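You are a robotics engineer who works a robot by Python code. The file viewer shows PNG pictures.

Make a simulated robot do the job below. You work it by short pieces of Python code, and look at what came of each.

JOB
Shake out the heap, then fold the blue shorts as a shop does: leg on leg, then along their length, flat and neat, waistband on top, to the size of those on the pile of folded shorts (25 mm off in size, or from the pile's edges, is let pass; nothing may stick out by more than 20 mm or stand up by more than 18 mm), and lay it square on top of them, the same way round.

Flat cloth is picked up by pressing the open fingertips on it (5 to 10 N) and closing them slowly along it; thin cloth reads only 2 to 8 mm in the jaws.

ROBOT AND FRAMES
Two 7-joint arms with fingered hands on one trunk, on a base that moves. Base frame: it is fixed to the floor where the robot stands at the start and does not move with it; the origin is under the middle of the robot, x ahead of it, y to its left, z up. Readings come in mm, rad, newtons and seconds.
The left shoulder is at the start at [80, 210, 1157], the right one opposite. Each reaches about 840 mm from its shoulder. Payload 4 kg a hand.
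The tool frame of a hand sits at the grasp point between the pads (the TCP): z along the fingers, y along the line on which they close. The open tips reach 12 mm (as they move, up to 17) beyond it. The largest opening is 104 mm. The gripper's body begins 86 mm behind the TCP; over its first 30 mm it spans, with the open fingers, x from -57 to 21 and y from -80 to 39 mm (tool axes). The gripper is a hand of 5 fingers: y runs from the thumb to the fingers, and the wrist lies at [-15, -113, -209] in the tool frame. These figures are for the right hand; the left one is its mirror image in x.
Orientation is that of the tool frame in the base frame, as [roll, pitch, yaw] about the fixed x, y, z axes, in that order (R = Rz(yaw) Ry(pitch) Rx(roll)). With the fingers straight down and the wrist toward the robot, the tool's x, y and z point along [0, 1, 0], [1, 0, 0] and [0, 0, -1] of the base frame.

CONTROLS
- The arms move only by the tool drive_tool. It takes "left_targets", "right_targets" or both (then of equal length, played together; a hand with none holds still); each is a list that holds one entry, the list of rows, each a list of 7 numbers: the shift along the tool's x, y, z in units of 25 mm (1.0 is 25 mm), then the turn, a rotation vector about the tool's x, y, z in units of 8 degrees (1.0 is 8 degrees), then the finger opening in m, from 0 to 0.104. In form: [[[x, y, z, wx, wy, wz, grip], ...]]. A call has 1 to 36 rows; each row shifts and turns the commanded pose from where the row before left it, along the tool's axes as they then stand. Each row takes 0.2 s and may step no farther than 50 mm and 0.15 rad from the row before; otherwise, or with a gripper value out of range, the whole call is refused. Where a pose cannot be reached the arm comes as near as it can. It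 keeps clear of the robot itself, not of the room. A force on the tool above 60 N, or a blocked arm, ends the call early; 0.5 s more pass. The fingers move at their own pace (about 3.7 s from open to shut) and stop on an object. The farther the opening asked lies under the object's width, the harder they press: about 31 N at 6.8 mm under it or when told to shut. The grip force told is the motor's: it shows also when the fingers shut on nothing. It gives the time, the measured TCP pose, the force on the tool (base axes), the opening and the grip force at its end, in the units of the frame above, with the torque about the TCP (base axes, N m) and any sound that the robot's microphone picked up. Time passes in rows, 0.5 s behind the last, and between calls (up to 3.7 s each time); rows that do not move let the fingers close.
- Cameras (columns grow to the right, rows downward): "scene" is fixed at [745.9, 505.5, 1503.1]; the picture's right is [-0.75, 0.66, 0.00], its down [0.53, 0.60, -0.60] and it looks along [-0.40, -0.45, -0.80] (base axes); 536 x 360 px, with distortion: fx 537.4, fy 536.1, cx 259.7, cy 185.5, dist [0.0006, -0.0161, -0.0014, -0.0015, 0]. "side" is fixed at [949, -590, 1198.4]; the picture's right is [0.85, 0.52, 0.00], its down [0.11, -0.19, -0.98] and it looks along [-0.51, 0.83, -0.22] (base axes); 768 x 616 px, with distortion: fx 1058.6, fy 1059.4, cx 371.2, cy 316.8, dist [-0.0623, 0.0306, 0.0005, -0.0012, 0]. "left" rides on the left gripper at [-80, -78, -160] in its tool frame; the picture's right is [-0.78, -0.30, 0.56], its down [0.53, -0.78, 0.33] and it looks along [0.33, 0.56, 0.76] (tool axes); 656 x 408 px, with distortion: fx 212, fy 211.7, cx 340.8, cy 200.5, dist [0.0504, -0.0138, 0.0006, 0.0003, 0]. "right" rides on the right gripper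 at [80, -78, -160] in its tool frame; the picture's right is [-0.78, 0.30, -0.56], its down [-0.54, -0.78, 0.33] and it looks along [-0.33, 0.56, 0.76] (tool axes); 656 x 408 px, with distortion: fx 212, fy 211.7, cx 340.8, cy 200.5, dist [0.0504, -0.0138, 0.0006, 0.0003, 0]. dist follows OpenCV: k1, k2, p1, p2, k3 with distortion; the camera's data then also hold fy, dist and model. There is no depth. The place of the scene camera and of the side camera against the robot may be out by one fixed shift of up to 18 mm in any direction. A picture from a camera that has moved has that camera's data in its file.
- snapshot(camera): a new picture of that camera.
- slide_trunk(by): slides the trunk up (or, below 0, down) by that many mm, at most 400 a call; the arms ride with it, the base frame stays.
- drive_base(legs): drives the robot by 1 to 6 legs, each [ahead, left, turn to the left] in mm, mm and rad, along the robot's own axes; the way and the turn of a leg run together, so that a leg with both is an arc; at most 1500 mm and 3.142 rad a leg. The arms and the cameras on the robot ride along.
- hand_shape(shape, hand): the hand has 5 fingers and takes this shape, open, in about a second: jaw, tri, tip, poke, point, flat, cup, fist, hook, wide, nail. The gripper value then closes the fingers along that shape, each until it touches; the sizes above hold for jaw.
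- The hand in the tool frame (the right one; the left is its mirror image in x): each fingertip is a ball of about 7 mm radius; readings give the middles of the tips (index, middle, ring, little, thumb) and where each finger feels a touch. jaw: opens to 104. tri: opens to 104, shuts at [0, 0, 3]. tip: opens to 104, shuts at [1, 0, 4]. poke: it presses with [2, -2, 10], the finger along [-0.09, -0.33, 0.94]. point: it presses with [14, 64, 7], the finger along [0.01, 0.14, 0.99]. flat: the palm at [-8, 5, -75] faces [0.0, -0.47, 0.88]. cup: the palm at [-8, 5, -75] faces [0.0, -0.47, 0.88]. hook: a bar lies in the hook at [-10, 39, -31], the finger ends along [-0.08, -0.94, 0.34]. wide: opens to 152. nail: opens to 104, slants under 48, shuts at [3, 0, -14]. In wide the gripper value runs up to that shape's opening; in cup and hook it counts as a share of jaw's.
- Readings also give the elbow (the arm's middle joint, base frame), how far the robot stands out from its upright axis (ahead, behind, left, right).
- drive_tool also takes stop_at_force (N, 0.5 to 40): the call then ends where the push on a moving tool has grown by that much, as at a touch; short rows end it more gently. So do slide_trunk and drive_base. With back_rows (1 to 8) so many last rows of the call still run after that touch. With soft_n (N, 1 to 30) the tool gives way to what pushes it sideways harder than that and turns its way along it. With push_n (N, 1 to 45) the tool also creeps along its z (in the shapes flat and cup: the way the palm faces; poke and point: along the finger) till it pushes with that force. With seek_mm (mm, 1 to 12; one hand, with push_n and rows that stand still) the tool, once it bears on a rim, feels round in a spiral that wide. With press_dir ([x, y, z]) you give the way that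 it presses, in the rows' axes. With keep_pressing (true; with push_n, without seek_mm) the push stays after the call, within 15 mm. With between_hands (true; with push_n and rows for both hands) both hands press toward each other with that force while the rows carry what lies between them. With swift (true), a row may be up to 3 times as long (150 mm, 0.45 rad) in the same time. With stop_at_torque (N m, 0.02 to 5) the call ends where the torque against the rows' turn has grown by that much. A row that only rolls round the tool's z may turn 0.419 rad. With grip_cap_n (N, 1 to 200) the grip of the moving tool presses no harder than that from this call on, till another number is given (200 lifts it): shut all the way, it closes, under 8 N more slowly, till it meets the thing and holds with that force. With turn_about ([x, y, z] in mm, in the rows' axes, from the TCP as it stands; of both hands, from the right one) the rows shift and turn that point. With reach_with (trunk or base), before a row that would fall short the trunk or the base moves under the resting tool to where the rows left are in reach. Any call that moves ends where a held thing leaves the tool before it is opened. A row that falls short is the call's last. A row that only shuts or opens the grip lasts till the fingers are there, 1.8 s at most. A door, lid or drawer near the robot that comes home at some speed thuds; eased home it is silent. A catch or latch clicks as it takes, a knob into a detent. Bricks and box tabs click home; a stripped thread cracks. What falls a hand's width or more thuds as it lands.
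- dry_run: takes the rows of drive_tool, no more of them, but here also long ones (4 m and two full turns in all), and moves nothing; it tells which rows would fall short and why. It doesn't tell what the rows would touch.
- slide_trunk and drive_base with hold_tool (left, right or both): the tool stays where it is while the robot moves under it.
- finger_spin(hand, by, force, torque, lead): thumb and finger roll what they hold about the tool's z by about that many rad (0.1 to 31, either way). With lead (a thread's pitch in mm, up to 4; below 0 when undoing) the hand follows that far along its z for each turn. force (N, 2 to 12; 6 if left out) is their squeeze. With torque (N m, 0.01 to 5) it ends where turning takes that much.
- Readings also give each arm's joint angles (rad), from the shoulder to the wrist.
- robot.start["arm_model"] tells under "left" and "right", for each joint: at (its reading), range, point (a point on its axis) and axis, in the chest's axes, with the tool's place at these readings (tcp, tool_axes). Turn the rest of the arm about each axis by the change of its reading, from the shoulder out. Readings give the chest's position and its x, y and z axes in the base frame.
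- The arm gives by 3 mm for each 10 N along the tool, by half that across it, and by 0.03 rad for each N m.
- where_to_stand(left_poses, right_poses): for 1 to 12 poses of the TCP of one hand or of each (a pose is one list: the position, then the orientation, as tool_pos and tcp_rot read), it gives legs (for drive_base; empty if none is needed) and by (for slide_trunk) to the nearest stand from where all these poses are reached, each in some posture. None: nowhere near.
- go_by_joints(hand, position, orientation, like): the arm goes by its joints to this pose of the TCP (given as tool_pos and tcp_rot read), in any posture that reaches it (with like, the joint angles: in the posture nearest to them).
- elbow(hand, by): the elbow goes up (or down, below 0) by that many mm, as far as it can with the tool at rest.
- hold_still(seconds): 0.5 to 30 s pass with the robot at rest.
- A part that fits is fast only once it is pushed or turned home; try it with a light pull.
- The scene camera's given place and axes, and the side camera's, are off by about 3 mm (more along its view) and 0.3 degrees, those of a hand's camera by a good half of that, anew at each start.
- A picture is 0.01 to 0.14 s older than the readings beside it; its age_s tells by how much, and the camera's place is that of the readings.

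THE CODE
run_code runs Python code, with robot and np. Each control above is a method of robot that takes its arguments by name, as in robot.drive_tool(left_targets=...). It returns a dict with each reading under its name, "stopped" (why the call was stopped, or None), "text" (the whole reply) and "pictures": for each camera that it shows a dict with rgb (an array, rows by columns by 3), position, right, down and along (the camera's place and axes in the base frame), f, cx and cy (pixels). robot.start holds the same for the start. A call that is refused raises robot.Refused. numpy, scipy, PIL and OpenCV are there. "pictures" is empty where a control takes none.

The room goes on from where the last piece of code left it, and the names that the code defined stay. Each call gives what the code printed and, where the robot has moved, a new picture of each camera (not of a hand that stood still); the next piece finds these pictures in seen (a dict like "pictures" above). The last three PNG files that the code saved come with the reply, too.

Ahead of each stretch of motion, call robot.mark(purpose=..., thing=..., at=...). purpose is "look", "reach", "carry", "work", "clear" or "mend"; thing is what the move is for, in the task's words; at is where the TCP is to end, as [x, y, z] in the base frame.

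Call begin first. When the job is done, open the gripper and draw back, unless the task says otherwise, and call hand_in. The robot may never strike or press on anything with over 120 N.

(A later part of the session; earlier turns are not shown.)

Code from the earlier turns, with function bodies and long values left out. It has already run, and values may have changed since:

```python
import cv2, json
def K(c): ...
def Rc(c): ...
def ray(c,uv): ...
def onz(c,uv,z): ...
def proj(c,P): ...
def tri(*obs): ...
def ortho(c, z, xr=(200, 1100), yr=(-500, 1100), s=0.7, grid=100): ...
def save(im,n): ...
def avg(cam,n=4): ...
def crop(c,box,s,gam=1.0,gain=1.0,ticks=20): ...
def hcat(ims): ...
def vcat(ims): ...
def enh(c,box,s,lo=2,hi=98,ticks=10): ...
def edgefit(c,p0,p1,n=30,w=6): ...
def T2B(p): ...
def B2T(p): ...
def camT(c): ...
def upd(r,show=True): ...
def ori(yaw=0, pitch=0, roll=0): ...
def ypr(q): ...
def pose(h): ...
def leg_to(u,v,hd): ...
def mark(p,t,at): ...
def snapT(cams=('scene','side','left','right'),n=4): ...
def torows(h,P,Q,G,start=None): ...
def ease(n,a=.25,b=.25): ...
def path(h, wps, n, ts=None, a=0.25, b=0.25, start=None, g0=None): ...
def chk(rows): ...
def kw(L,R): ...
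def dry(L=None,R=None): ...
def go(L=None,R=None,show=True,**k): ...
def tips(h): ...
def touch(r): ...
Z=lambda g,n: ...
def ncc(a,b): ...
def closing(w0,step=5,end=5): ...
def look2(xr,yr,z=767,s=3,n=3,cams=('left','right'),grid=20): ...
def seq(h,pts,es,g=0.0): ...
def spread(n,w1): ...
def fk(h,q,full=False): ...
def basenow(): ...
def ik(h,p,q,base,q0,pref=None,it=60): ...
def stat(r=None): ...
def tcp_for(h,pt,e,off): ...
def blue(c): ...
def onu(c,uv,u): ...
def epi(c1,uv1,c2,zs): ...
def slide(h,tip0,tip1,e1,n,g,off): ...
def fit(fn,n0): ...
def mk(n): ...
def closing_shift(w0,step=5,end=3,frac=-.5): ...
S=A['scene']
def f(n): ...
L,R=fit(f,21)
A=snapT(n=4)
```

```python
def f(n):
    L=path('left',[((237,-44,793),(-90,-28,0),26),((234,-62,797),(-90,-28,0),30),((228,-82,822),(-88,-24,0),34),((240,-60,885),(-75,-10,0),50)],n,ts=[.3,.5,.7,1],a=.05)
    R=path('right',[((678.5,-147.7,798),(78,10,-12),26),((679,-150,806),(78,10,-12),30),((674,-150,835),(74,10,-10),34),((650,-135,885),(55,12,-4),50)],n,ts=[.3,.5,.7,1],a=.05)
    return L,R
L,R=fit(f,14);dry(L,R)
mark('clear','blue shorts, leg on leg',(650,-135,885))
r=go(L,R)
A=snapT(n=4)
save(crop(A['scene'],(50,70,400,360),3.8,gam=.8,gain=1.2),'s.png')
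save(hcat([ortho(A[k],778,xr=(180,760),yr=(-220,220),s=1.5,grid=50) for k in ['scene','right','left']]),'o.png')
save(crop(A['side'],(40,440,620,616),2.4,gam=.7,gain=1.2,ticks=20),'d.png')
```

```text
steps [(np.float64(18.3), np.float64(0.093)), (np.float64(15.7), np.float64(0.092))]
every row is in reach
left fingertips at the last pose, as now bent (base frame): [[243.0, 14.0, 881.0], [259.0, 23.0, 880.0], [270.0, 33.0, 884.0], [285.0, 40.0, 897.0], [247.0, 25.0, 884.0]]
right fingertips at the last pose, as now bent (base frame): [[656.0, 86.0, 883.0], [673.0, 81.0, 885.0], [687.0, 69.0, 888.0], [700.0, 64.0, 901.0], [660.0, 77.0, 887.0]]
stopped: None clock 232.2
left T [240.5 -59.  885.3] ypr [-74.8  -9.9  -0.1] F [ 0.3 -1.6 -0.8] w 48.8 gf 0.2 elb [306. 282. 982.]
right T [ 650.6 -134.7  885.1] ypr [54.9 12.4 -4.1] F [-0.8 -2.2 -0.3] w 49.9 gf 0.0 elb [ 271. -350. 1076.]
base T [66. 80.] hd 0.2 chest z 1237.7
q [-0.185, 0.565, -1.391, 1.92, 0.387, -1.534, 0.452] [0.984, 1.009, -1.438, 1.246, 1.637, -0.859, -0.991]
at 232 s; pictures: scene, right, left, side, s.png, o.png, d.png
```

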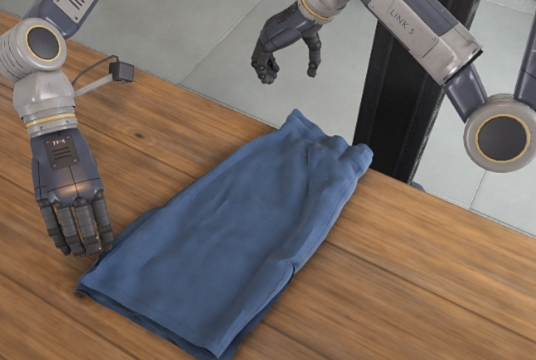

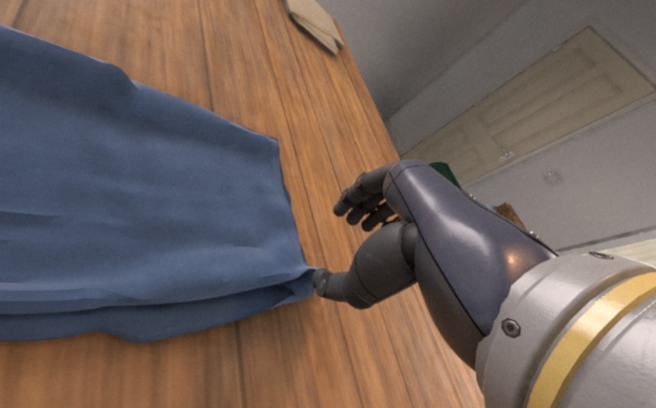

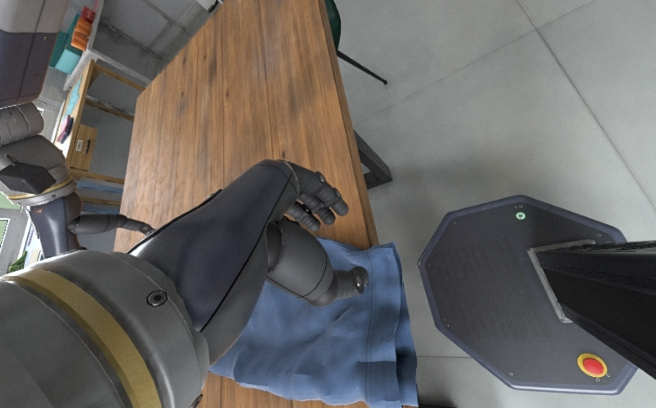

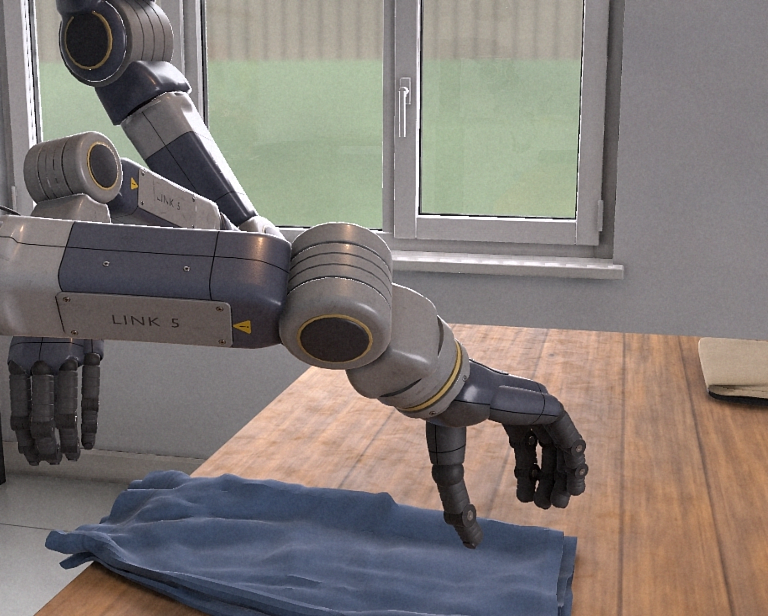

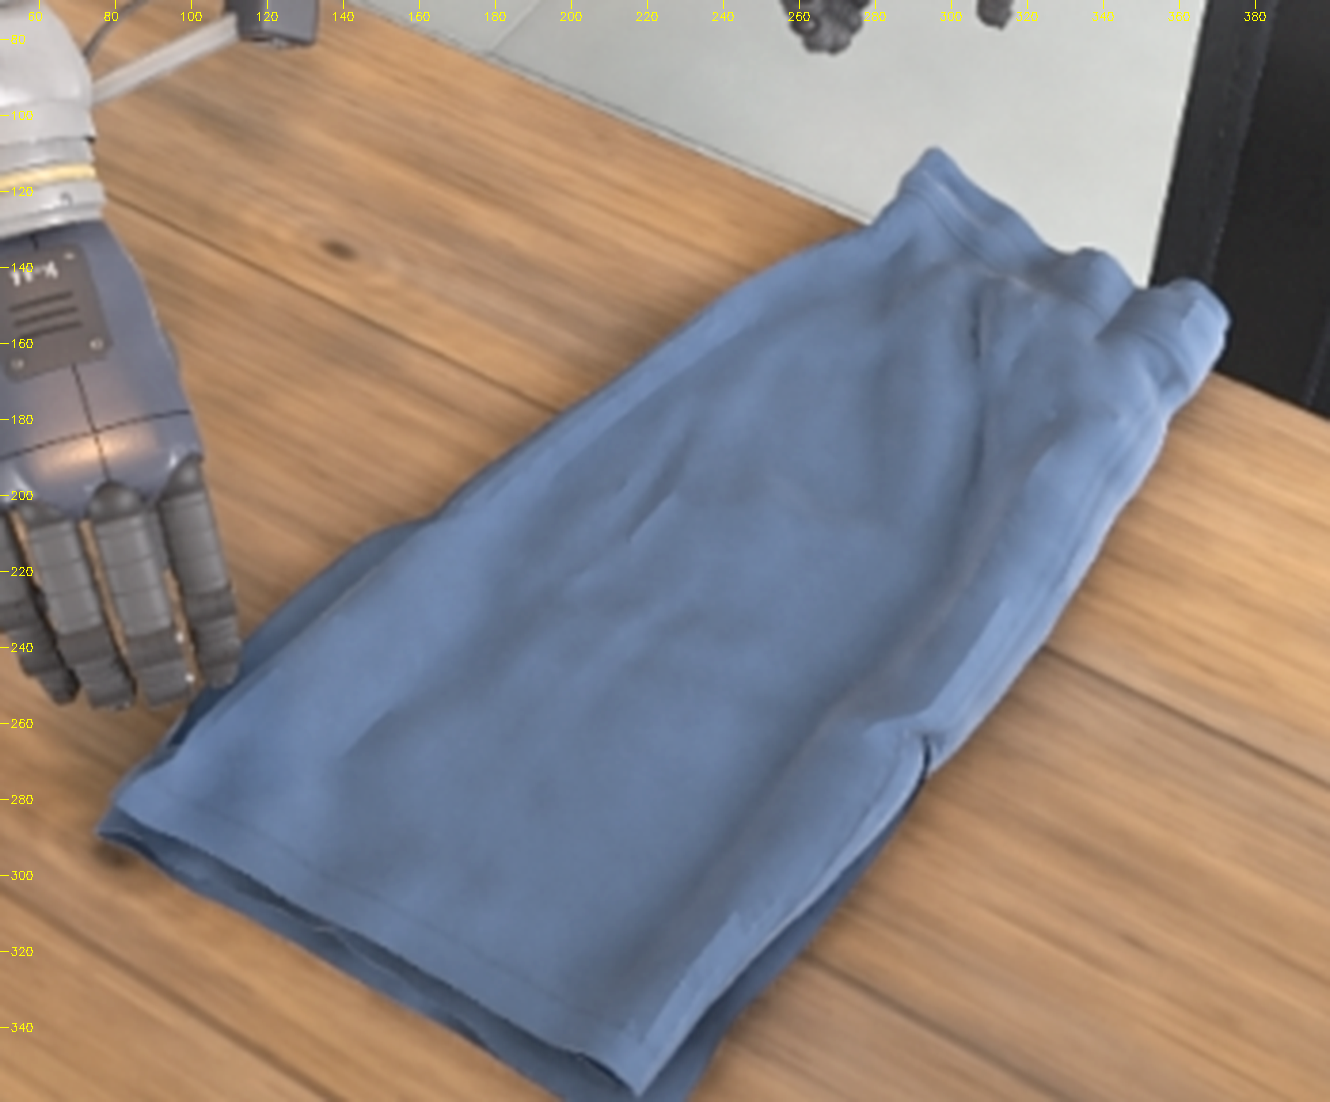

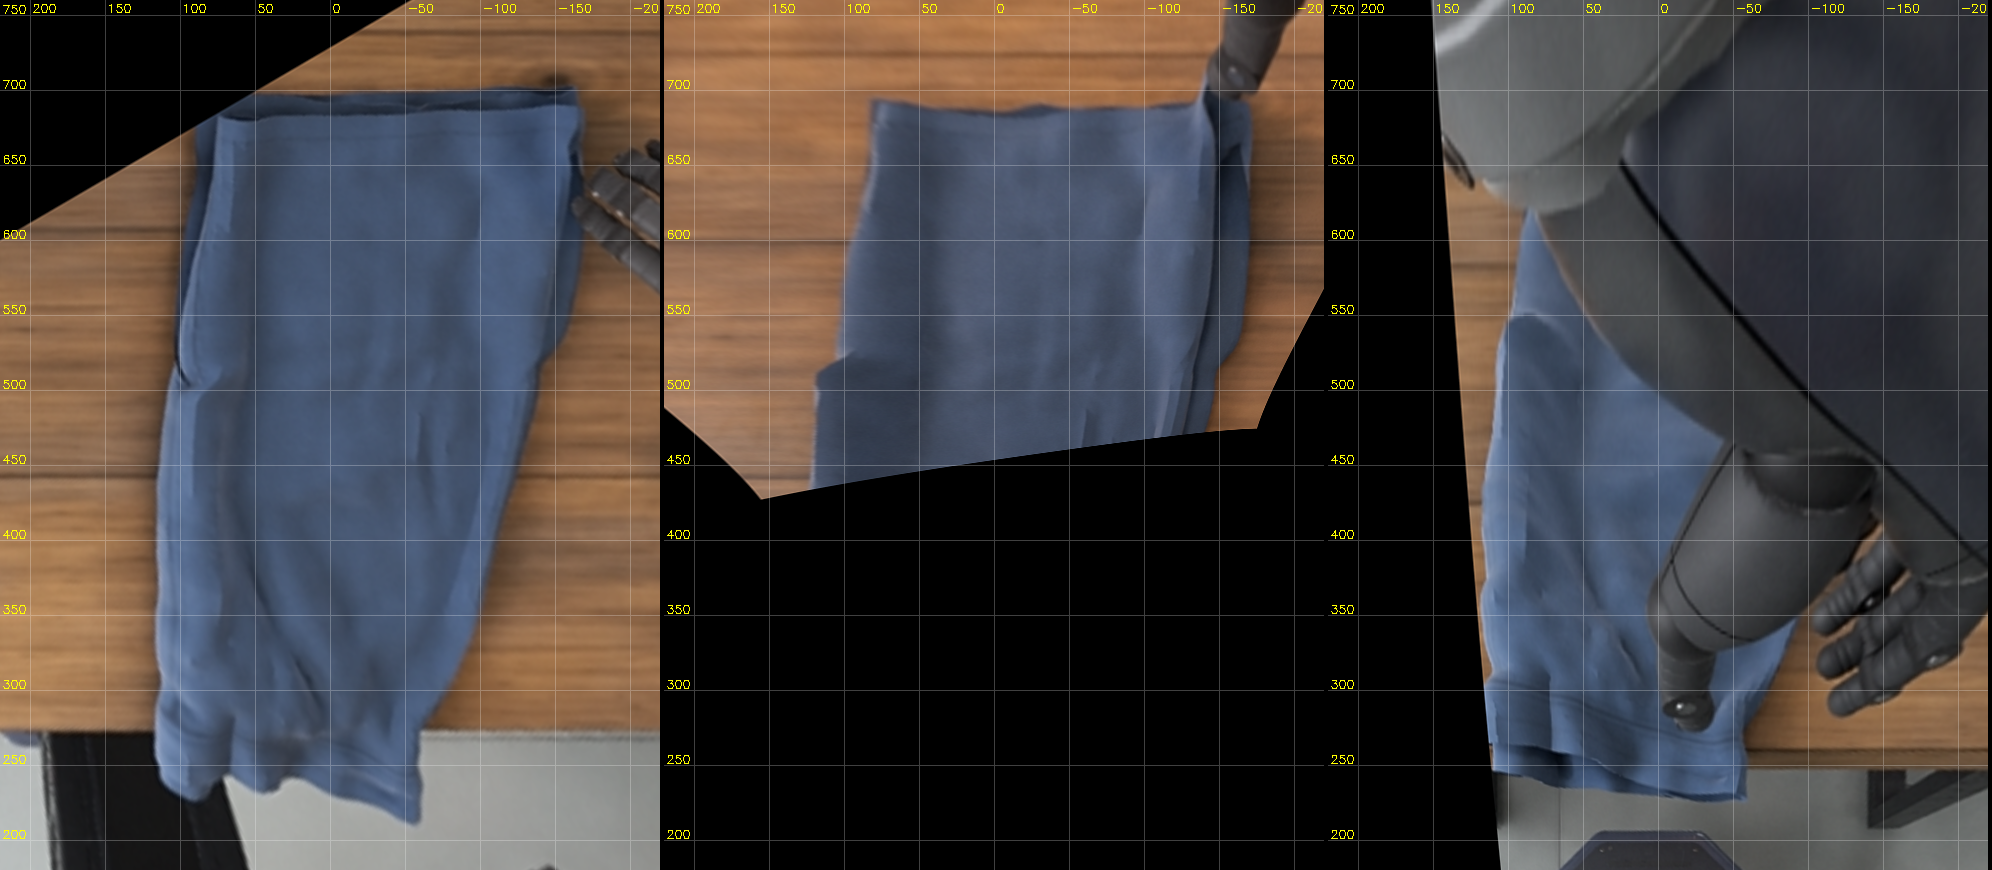

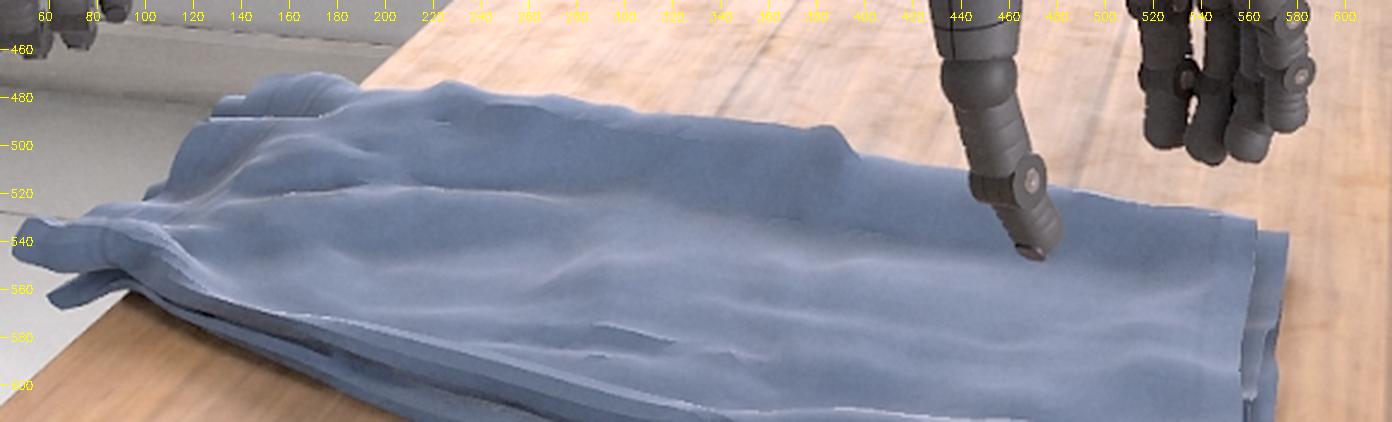

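```python
A8=snapT(n=10)
save(hcat([crop(A8['right'],(275,0,365,70),10,ticks=10),crop(A8['side'],(680,320,768,420),7,ticks=10)]),'h.png')
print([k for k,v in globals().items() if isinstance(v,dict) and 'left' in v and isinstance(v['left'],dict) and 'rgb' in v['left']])
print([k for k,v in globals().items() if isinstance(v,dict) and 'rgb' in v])
```

```text
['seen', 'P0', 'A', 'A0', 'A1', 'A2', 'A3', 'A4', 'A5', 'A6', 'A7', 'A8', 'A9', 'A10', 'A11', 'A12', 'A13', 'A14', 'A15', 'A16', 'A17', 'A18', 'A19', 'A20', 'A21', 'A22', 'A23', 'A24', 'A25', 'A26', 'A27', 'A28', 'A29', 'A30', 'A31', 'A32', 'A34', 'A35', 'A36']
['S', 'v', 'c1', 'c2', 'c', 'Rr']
at 232 s; pictures: h.png
```

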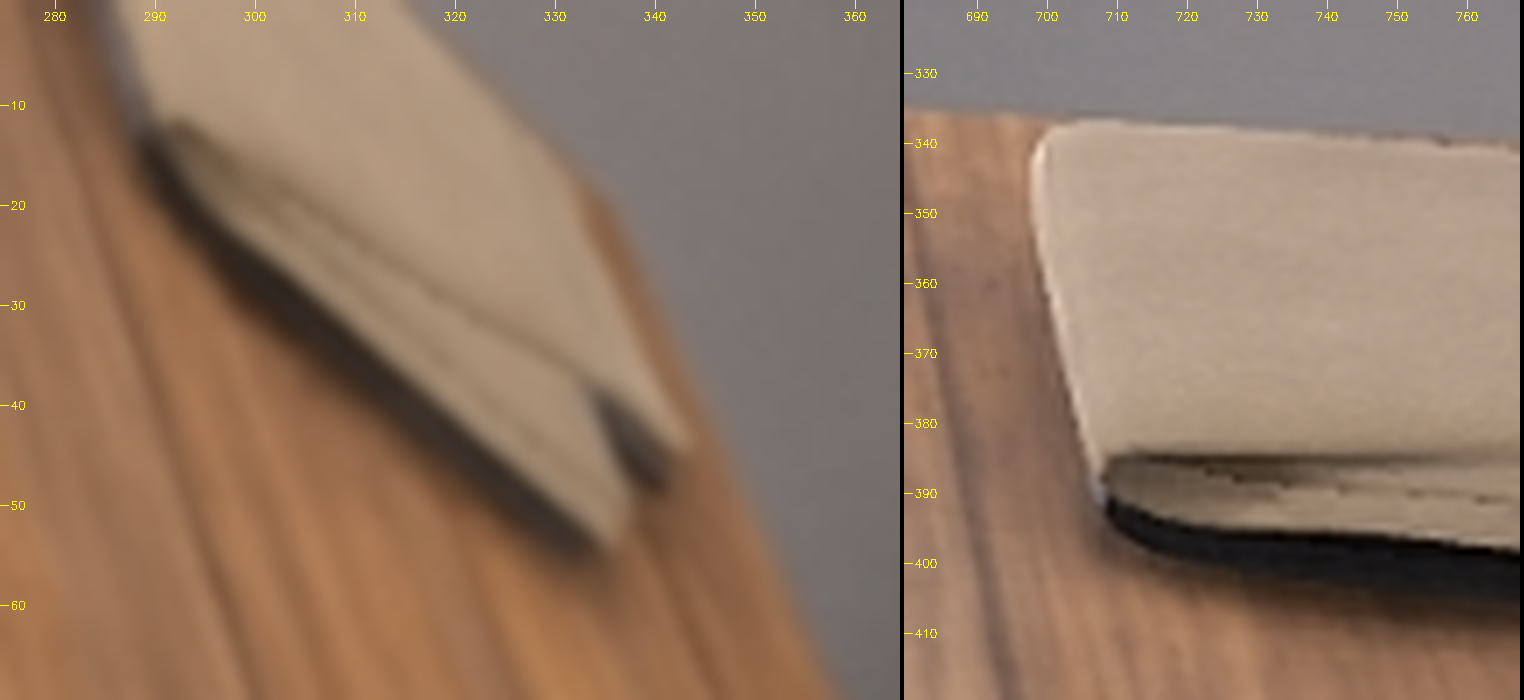

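```python
cor=np.array([[840,870,790],[840,610,790],[1030,578,780],[1108,690,790],[1108,870,790]],float)
views=[]
for k in [f'A{i}' for i in range(37)]:
    if k not in globals():continue
    for h in ('left','right'):
        if h not in globals()[k]:continue
        c=globals()[k][h]
        d=(cor-np.array(c['position']))@np.array(c['along'])
        if (d<=0).any():continue
        px=proj(c,cor)
        if (px[:,0]>0).all() and (px[:,0]<656).all() and (px[:,1]>0).all() and (px[:,1]<408).all():
            ar=cv2.contourArea(px.astype(np.float32));views.append((ar,k,h,np.round(c['position'])))
views.sort(key=lambda x:-x[0])
for v_ in views[:14]:print(v_)
ims=[]
for ar,k,h,_ in views[:6]:
    ims.append(ortho(globals()[k][h],787,xr=(780,1180),yr=(520,940),s=1.5,grid=50))
save(vcat([hcat(ims[:3]),hcat(ims[3:])]),'o.png')
```

```text
(8536.874748068978, 'A21', 'left', array([675., 219., 998.]))
(8490.390806871234, 'A22', 'left', array([670., 307., 944.]))
(4556.744142787531, 'A20', 'left', array([ 491.,  241., 1220.]))
(3881.1288690359797, 'A0', 'left', array([ 432.,  256., 1183.]))
(3471.5300598538015, 'A1', 'left', array([ 355.,  488., 1182.]))
(2287.6703059265856, 'A23', 'left', array([ 231.,  260., 1060.]))
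(2107.257392467116, 'A17', 'right', array([ 423.,   24., 1461.]))
(1731.2523013317987, 'A28', 'right', array([ 258., -106.,  999.]))
(1730.3392748082806, 'A27', 'right', array([ 258., -106.,  999.]))
(1728.8919666544825, 'A26', 'right', array([ 258., -106.,  999.]))
(1611.8898382398766, 'A16', 'right', array([ 377.,   -8., 1459.]))
(1427.6062288536923, 'A30', 'right', array([ 242., -112.,  946.]))
(1405.4657258886145, 'A18', 'right', array([283., -10., 973.]))
(1374.5206822676118, 'A31', 'right', array([ 242., -120.,  946.]))
at 232 s; pictures: o.png
```

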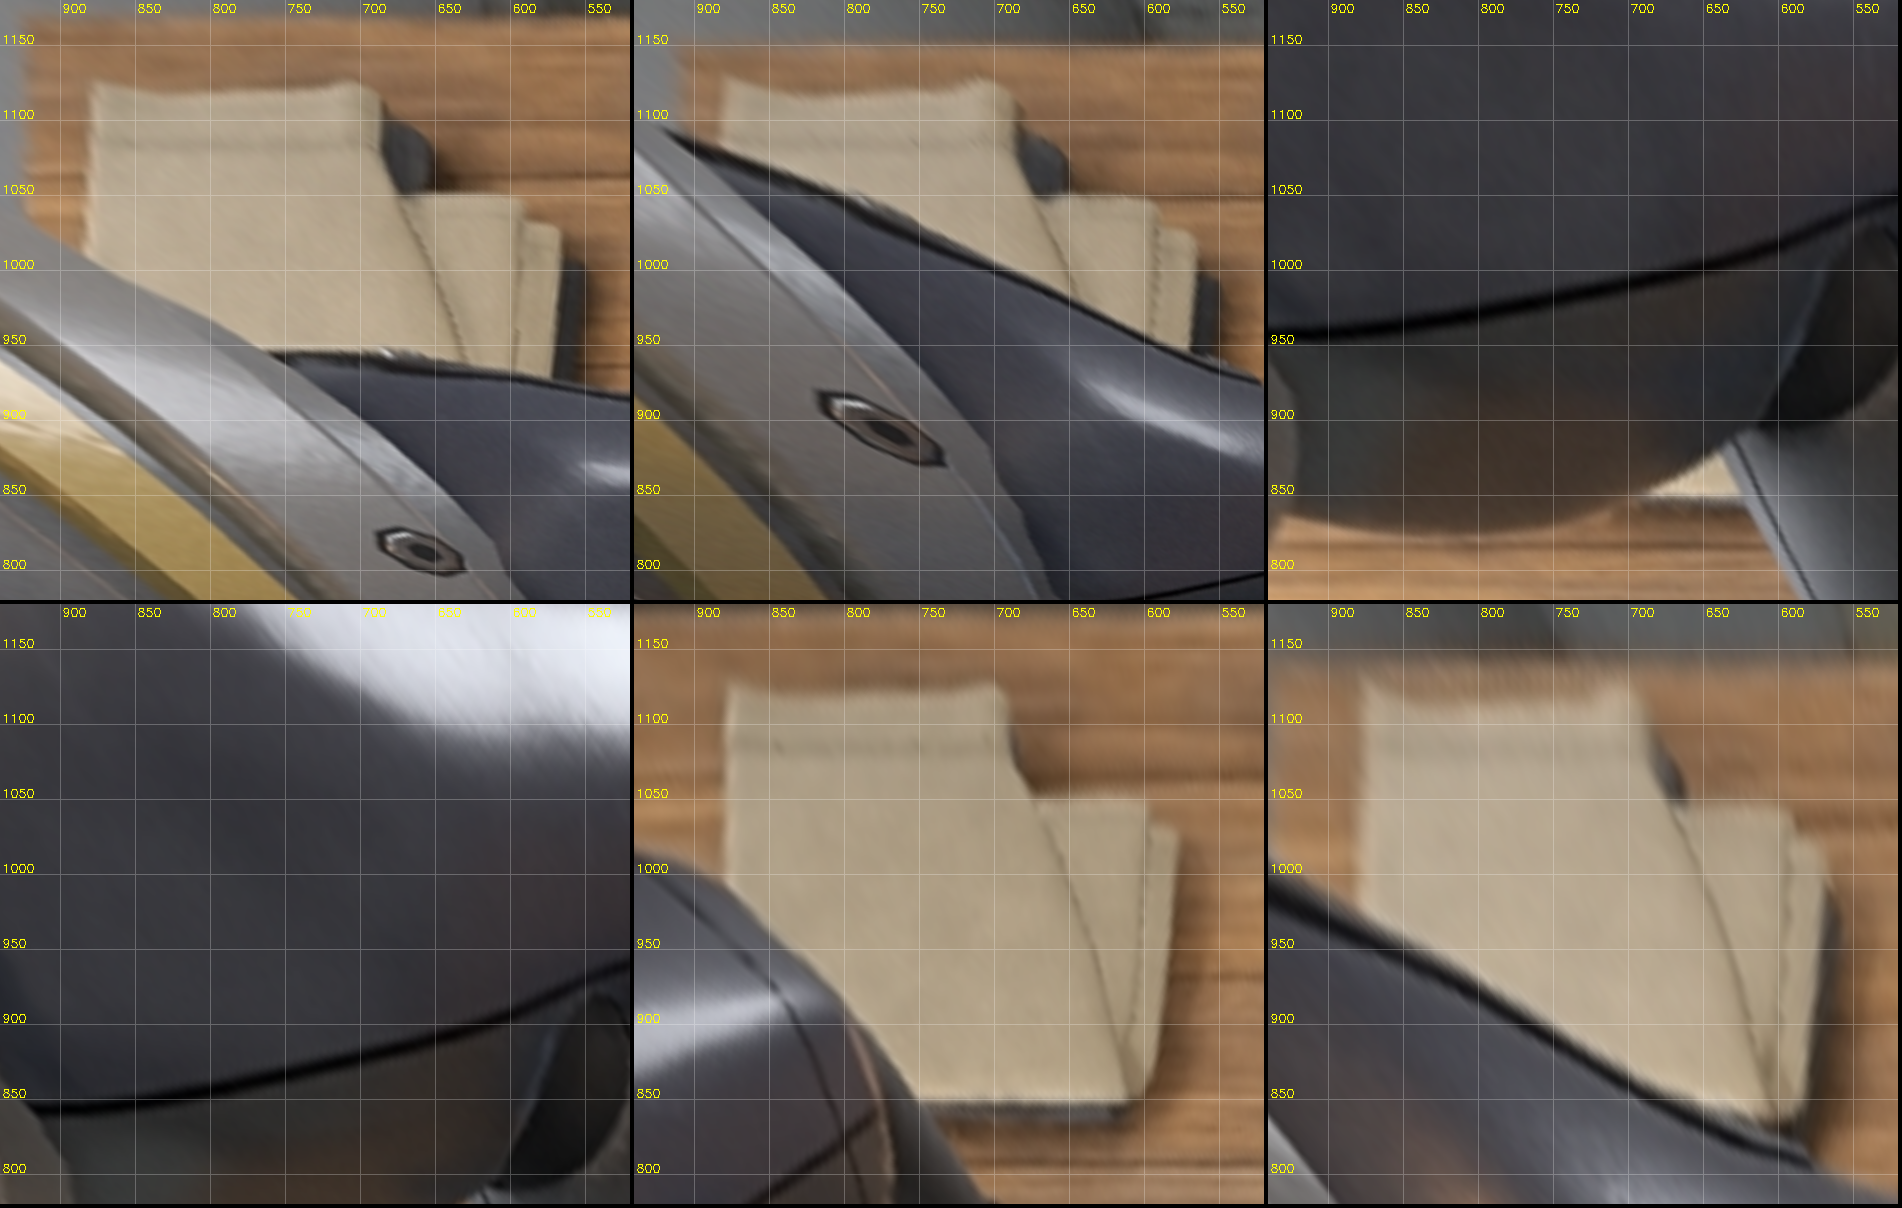

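```python
B1=A8
save(hcat([crop(B1['left'],(330,228,440,408),5.5,gam=.8,gain=1.3,ticks=10),crop(B1['scene'],(270,95,390,195),7,gam=.8,gain=1.3,ticks=10)]),'h.png')
save(crop(B1['side'],(35,455,215,585),6,gam=.7,gain=1.2,ticks=10),'d.png')
```

```text
at 232 s; pictures: h.png, d.png
```

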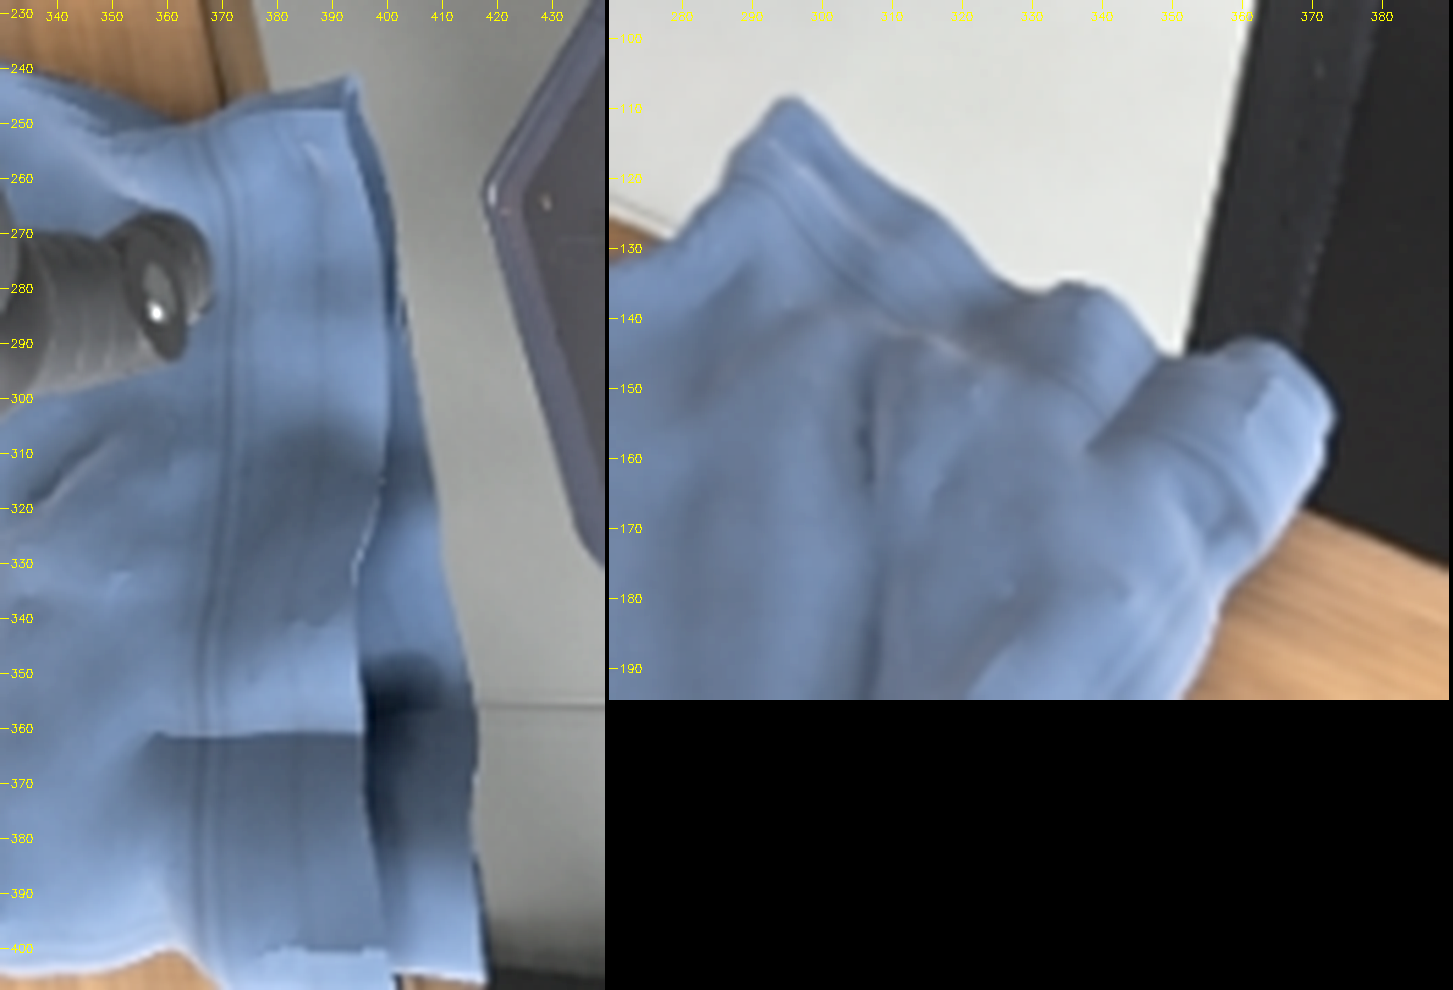

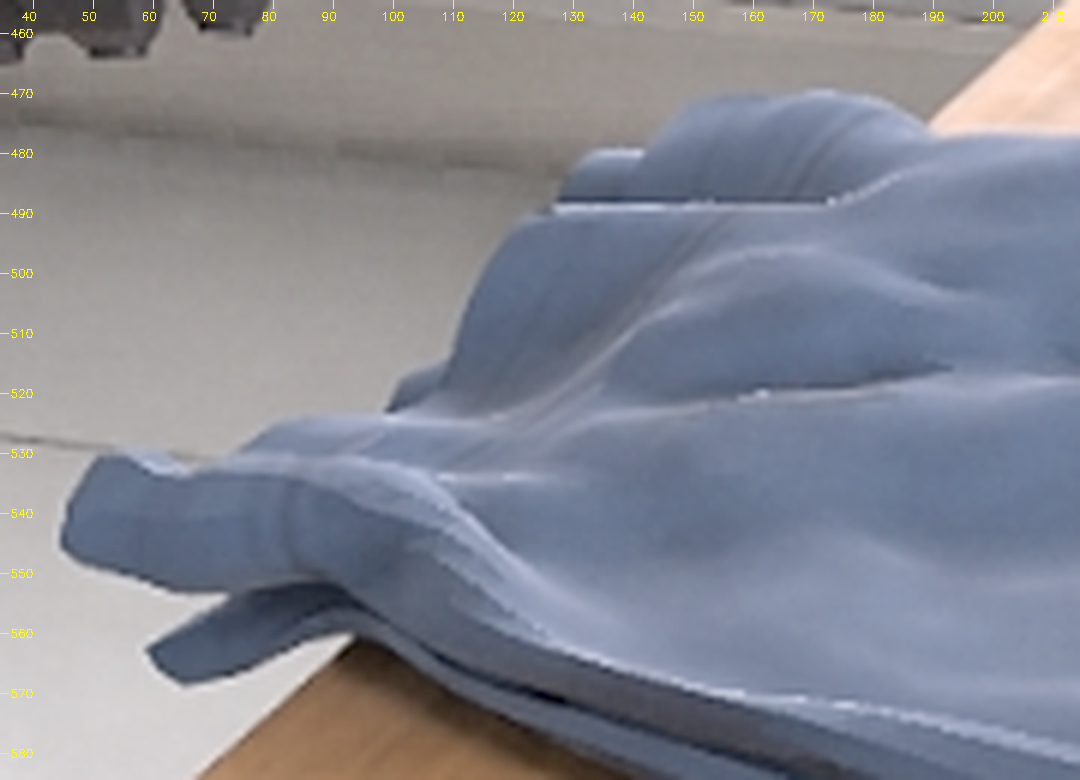

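```python
def sweep(h,steps,q0):
    x=q0
    for P,e,bb in steps:
        x,err,pts=ik(h,P,ori(*e),bb,x,pref=.1)
        print(h[0],P,e,bb[0],'err',round(err,1),x.round(2),'elb',pts[3].round(0),'wr',pts[5].round(0))
for cz in (1238,):
  for h,vv,s,q0 in (('left',88,-1,[.8,.5,-1.5,1.5,.3,-.5,0]),('right',-32,1,[.8,.5,-1.5,1.5,.3,-.5,0])):
    b1=[-310,28,0,cz];b2=[-80,28,0,cz]
    sweep(h,[((215,vv,860),(0,45,25*s),b1),((240,vv,765),(0,45,25*s),b1),((262,vv,780),(0,45,25*s),b1),((180,vv,900),(0,30,25*s),b1),((100,vv,975),(0,10,25*s),b1),((330,vv,975),(0,10,25*s),b2),((420,vv,900),(0,-10,25*s),b2),((502,vv,795),(0,-25,25*s),b2)],q0)
for h,s in (('left',-1),('right',1)):
    for p_ in (45,10,-25):
        print(h,p_,ori(0,p_,25*s).apply([80*s,-78,-160]).round(0))
```

```text
l (215, 88, 860) (0, 45, -25) -310 err 0.0 [ 1.81  0.24 -2.25  1.51  0.71  0.13 -0.21] elb [-266.  313.  950.] wr [  5. 190. 909.]
l (240, 88, 765) (0, 45, -25) -310 err 0.0 [ 1.03  0.26 -1.64  1.04  0.56  0.45  0.09] elb [-209.  314.  949.] wr [ 30. 190. 814.]
l (262, 88, 780) (0, 45, -25) -310 err 0.0 [ 0.88  0.29 -1.48  1.04  0.57  0.4   0.09] elb [-194.  313.  951.] wr [ 52. 190. 829.]
l (180, 88, 900) (0, 30, -25) -310 err 0.0 [ 1.66  0.37 -2.17  1.85 -0.14 -0.44  0.87] elb [-259.  354.  964.] wr [ -10.  190. 1002.]
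l (100, 88, 975) (0, 10, -25) -310 err 0.0 [ 1.32  0.47 -1.79  2.26  0.24 -1.21  0.87] elb [-216.  375.  973.] wr [ -44.  190. 1136.]
l (330, 88, 975) (0, 10, -25) -80 err 0.0 [ 1.3   0.51 -1.79  2.26  0.25 -1.2   0.92] elb [ 20. 386. 979.] wr [ 186.  190. 1136.]
l (420, 88, 900) (0, -10, -25) -80 err 0.0 [ 0.72  0.66 -1.23  1.67  0.64 -1.25  0.82] elb [120. 368. 998.] wr [ 340.  190. 1100.]
l (502, 88, 795) (0, -25, -25) -80 err 0.0 [ 0.31  0.88 -1.08  0.83  1.01 -1.06  0.55] elb [ 208.  322. 1042.] wr [ 477.  190. 1009.]
r (215, -32, 860) (0, 45, 25) -310 err 0.0 [ 1.81  0.23 -2.25  1.52  0.78  0.13 -0.29] elb [-266. -259.  948.] wr [   5. -134.  909.]
r (240, -32, 765) (0, 45, 25) -310 err 0.0 [ 1.02  0.27 -1.65  1.04  0.61  0.46  0.05] elb [-206. -263.  949.] wr [  30. -134.  814.]
r (262, -32, 780) (0, 45, 25) -310 err 0.0 [ 0.87  0.29 -1.49  1.04  0.62  0.4   0.05] elb [-192. -262.  950.] wr [  52. -134.  829.]
r (180, -32, 900) (0, 30, 25) -310 err 0.0 [ 1.65  0.36 -2.17  1.86 -0.16 -0.45  0.88] elb [-257. -300.  961.] wr [ -10. -134. 1002.]
r (100, -32, 975) (0, 10, 25) -310 err 0.0 [ 1.3   0.43 -1.78  2.26  0.22 -1.23  0.85] elb [-215. -314.  967.] wr [ -44. -134. 1136.]
r (330, -32, 975) (0, 10, 25) -80 err 0.0 [ 1.28  0.47 -1.78  2.26  0.23 -1.22  0.9 ] elb [  21. -324.  973.] wr [ 186. -134. 1136.]
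r (420, -32, 900) (0, -10, 25) -80 err 0.0 [ 0.69  0.65 -1.2   1.67  0.62 -1.26  0.82] elb [ 121. -310.  994.] wr [ 340. -134. 1100.]
r (502, -32, 795) (0, -25, 25) -80 err 0.0 [ 0.29  0.88 -1.05  0.83  0.99 -1.06  0.56] elb [ 208. -266. 1039.] wr [ 477. -134. 1009.]
left 45 [-182.   -5.   71.]
left 10 [-108.   -5.  163.]
left -25 [  5.  -5. 195.]
right 45 [-182.    5.   71.]
right 10 [-108.    5.  163.]
right -25 [  5.   5. 195.]
at 232 s; pictures: none, as the robot has not moved
```

```python
mark('reach','waistband of the blue shorts',(200,88,790))
r=upd(robot.drive_base(legs=[leg_to(-305,28,0)]))
def f(n):
    L=path('left',[((40,40,860),(-35,20,-12),56),((196,88,790),(0,45,-25),56)],n,ts=[.55,1])
    R=path('right',[((215,-110,865),(22,30,14),56),((186,-36,790),(0,45,25),56)],n,ts=[.55,1])
    return L,R
L,R=fit(f,14);dry(L,R)
```

```text
stopped: None clock 235.0
left T [-123.9 -110.4  885.5] ypr [-75.3  -9.9  -0.1] F [ 0.3 -2.9  0. ] w 48.8 gf 0.1 elb [-55. 230. 983.]
right T [ 285.4 -188.2  885.9] ypr [54.4 12.4 -4.1] F [-1.1 -0.1 -0.4] w 49.9 gf 0.1 elb [ -95. -401. 1076.]
base T [-297.   31.] hd -0.4 chest z 1237.7
q [-0.188, 0.565, -1.389, 1.918, 0.387, -1.534, 0.454] [0.986, 1.009, -1.44, 1.251, 1.635, -0.859, -0.988]
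steps [(np.float64(37.4), np.float64(0.144)), (np.float64(22.1), np.float64(0.103))]
every row is in reach
left fingertips at the last pose, as now bent (base frame): [[184.0, 146.0, 812.0], [184.0, 162.0, 807.0], [181.0, 179.0, 805.0], [173.0, 196.0, 810.0], [140.0, 138.0, 766.0]]
right fingertips at the last pose, as now bent (base frame): [[209.0, 38.0, 811.0], [218.0, 25.0, 806.0], [225.0, 10.0, 804.0], [231.0, -9.0, 809.0], [168.0, 18.0, 764.0]]
at 235 s; pictures: scene, right, left, side
```

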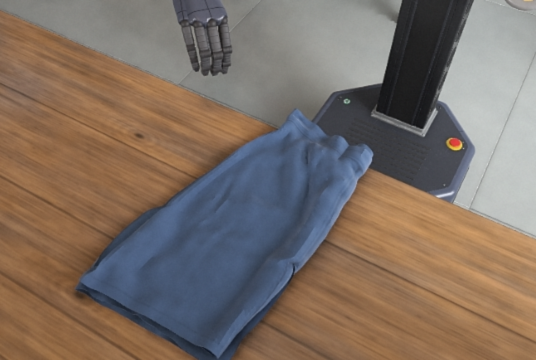

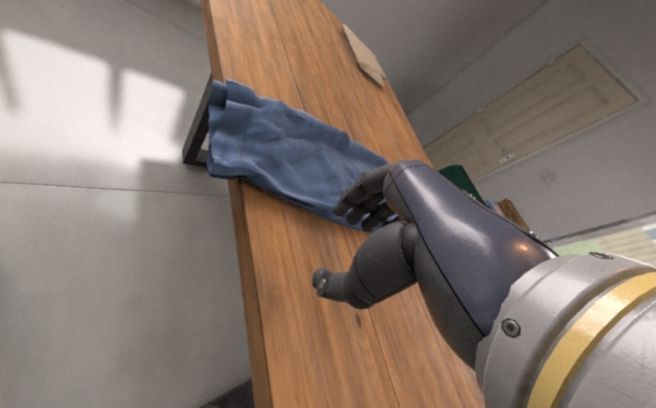

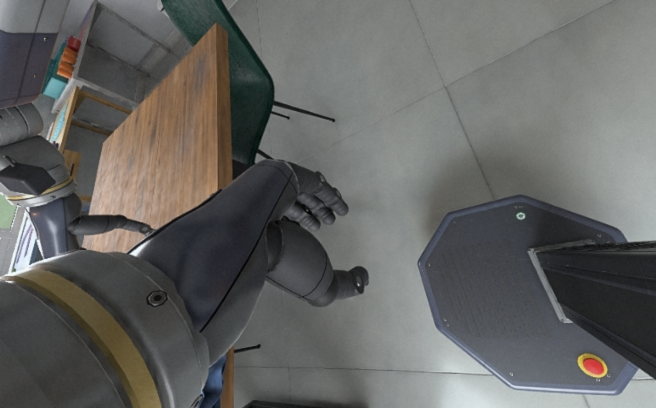

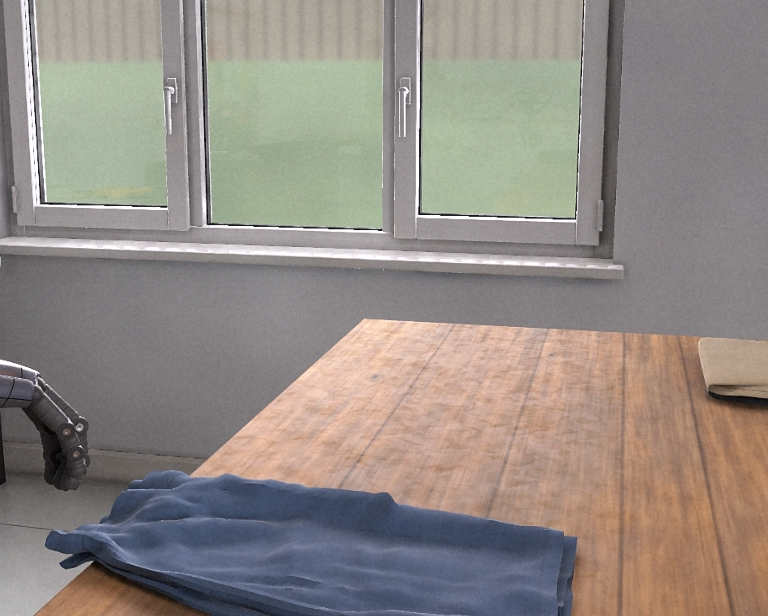

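```python
r=go(L,R)
print(tips('left').round(0),tips('right').round(0))
B2=snapT(n=6)
save(hcat([crop(B2['left'],(270,110,500,340),4,gam=.8,gain=1.3,ticks=20),crop(B2['right'],(170,110,400,340),4,gam=.8,gain=1.3,ticks=20)]),'h.png')
```

```text
stopped: None clock 239.7
left T [196.2  88.8 789.8] ypr [  0.2  45.2 -25.1] F [ 0.5 -1.7 -0.8] w 54.6 gf 0.1 elb [-201.  385.  974.]
right T [186.  -35.8 789.6] ypr [-0.2 45.1 25. ] F [-1.2 -0.1 -0.8] w 54.6 gf 0.0 elb [-210. -330.  977.]
base T [-298.   31.] hd -0.4 chest z 1237.4
q [1.382, 0.456, -2.304, 1.326, -1.927, -0.606, 2.754] [1.435, 0.475, -2.361, 1.349, 1.203, 0.611, -0.375]
[[221.  82. 814.]
 [227.  97. 809.]
 [230. 115. 806.]
 [227. 131. 811.]
 [173.  87. 763.]] [[211. -29. 814.]
 [217. -45. 809.]
 [219. -61. 806.]
 [217. -80. 811.]
 [163. -34. 762.]]
at 240 s; pictures: scene, right, left, side, h.png
```

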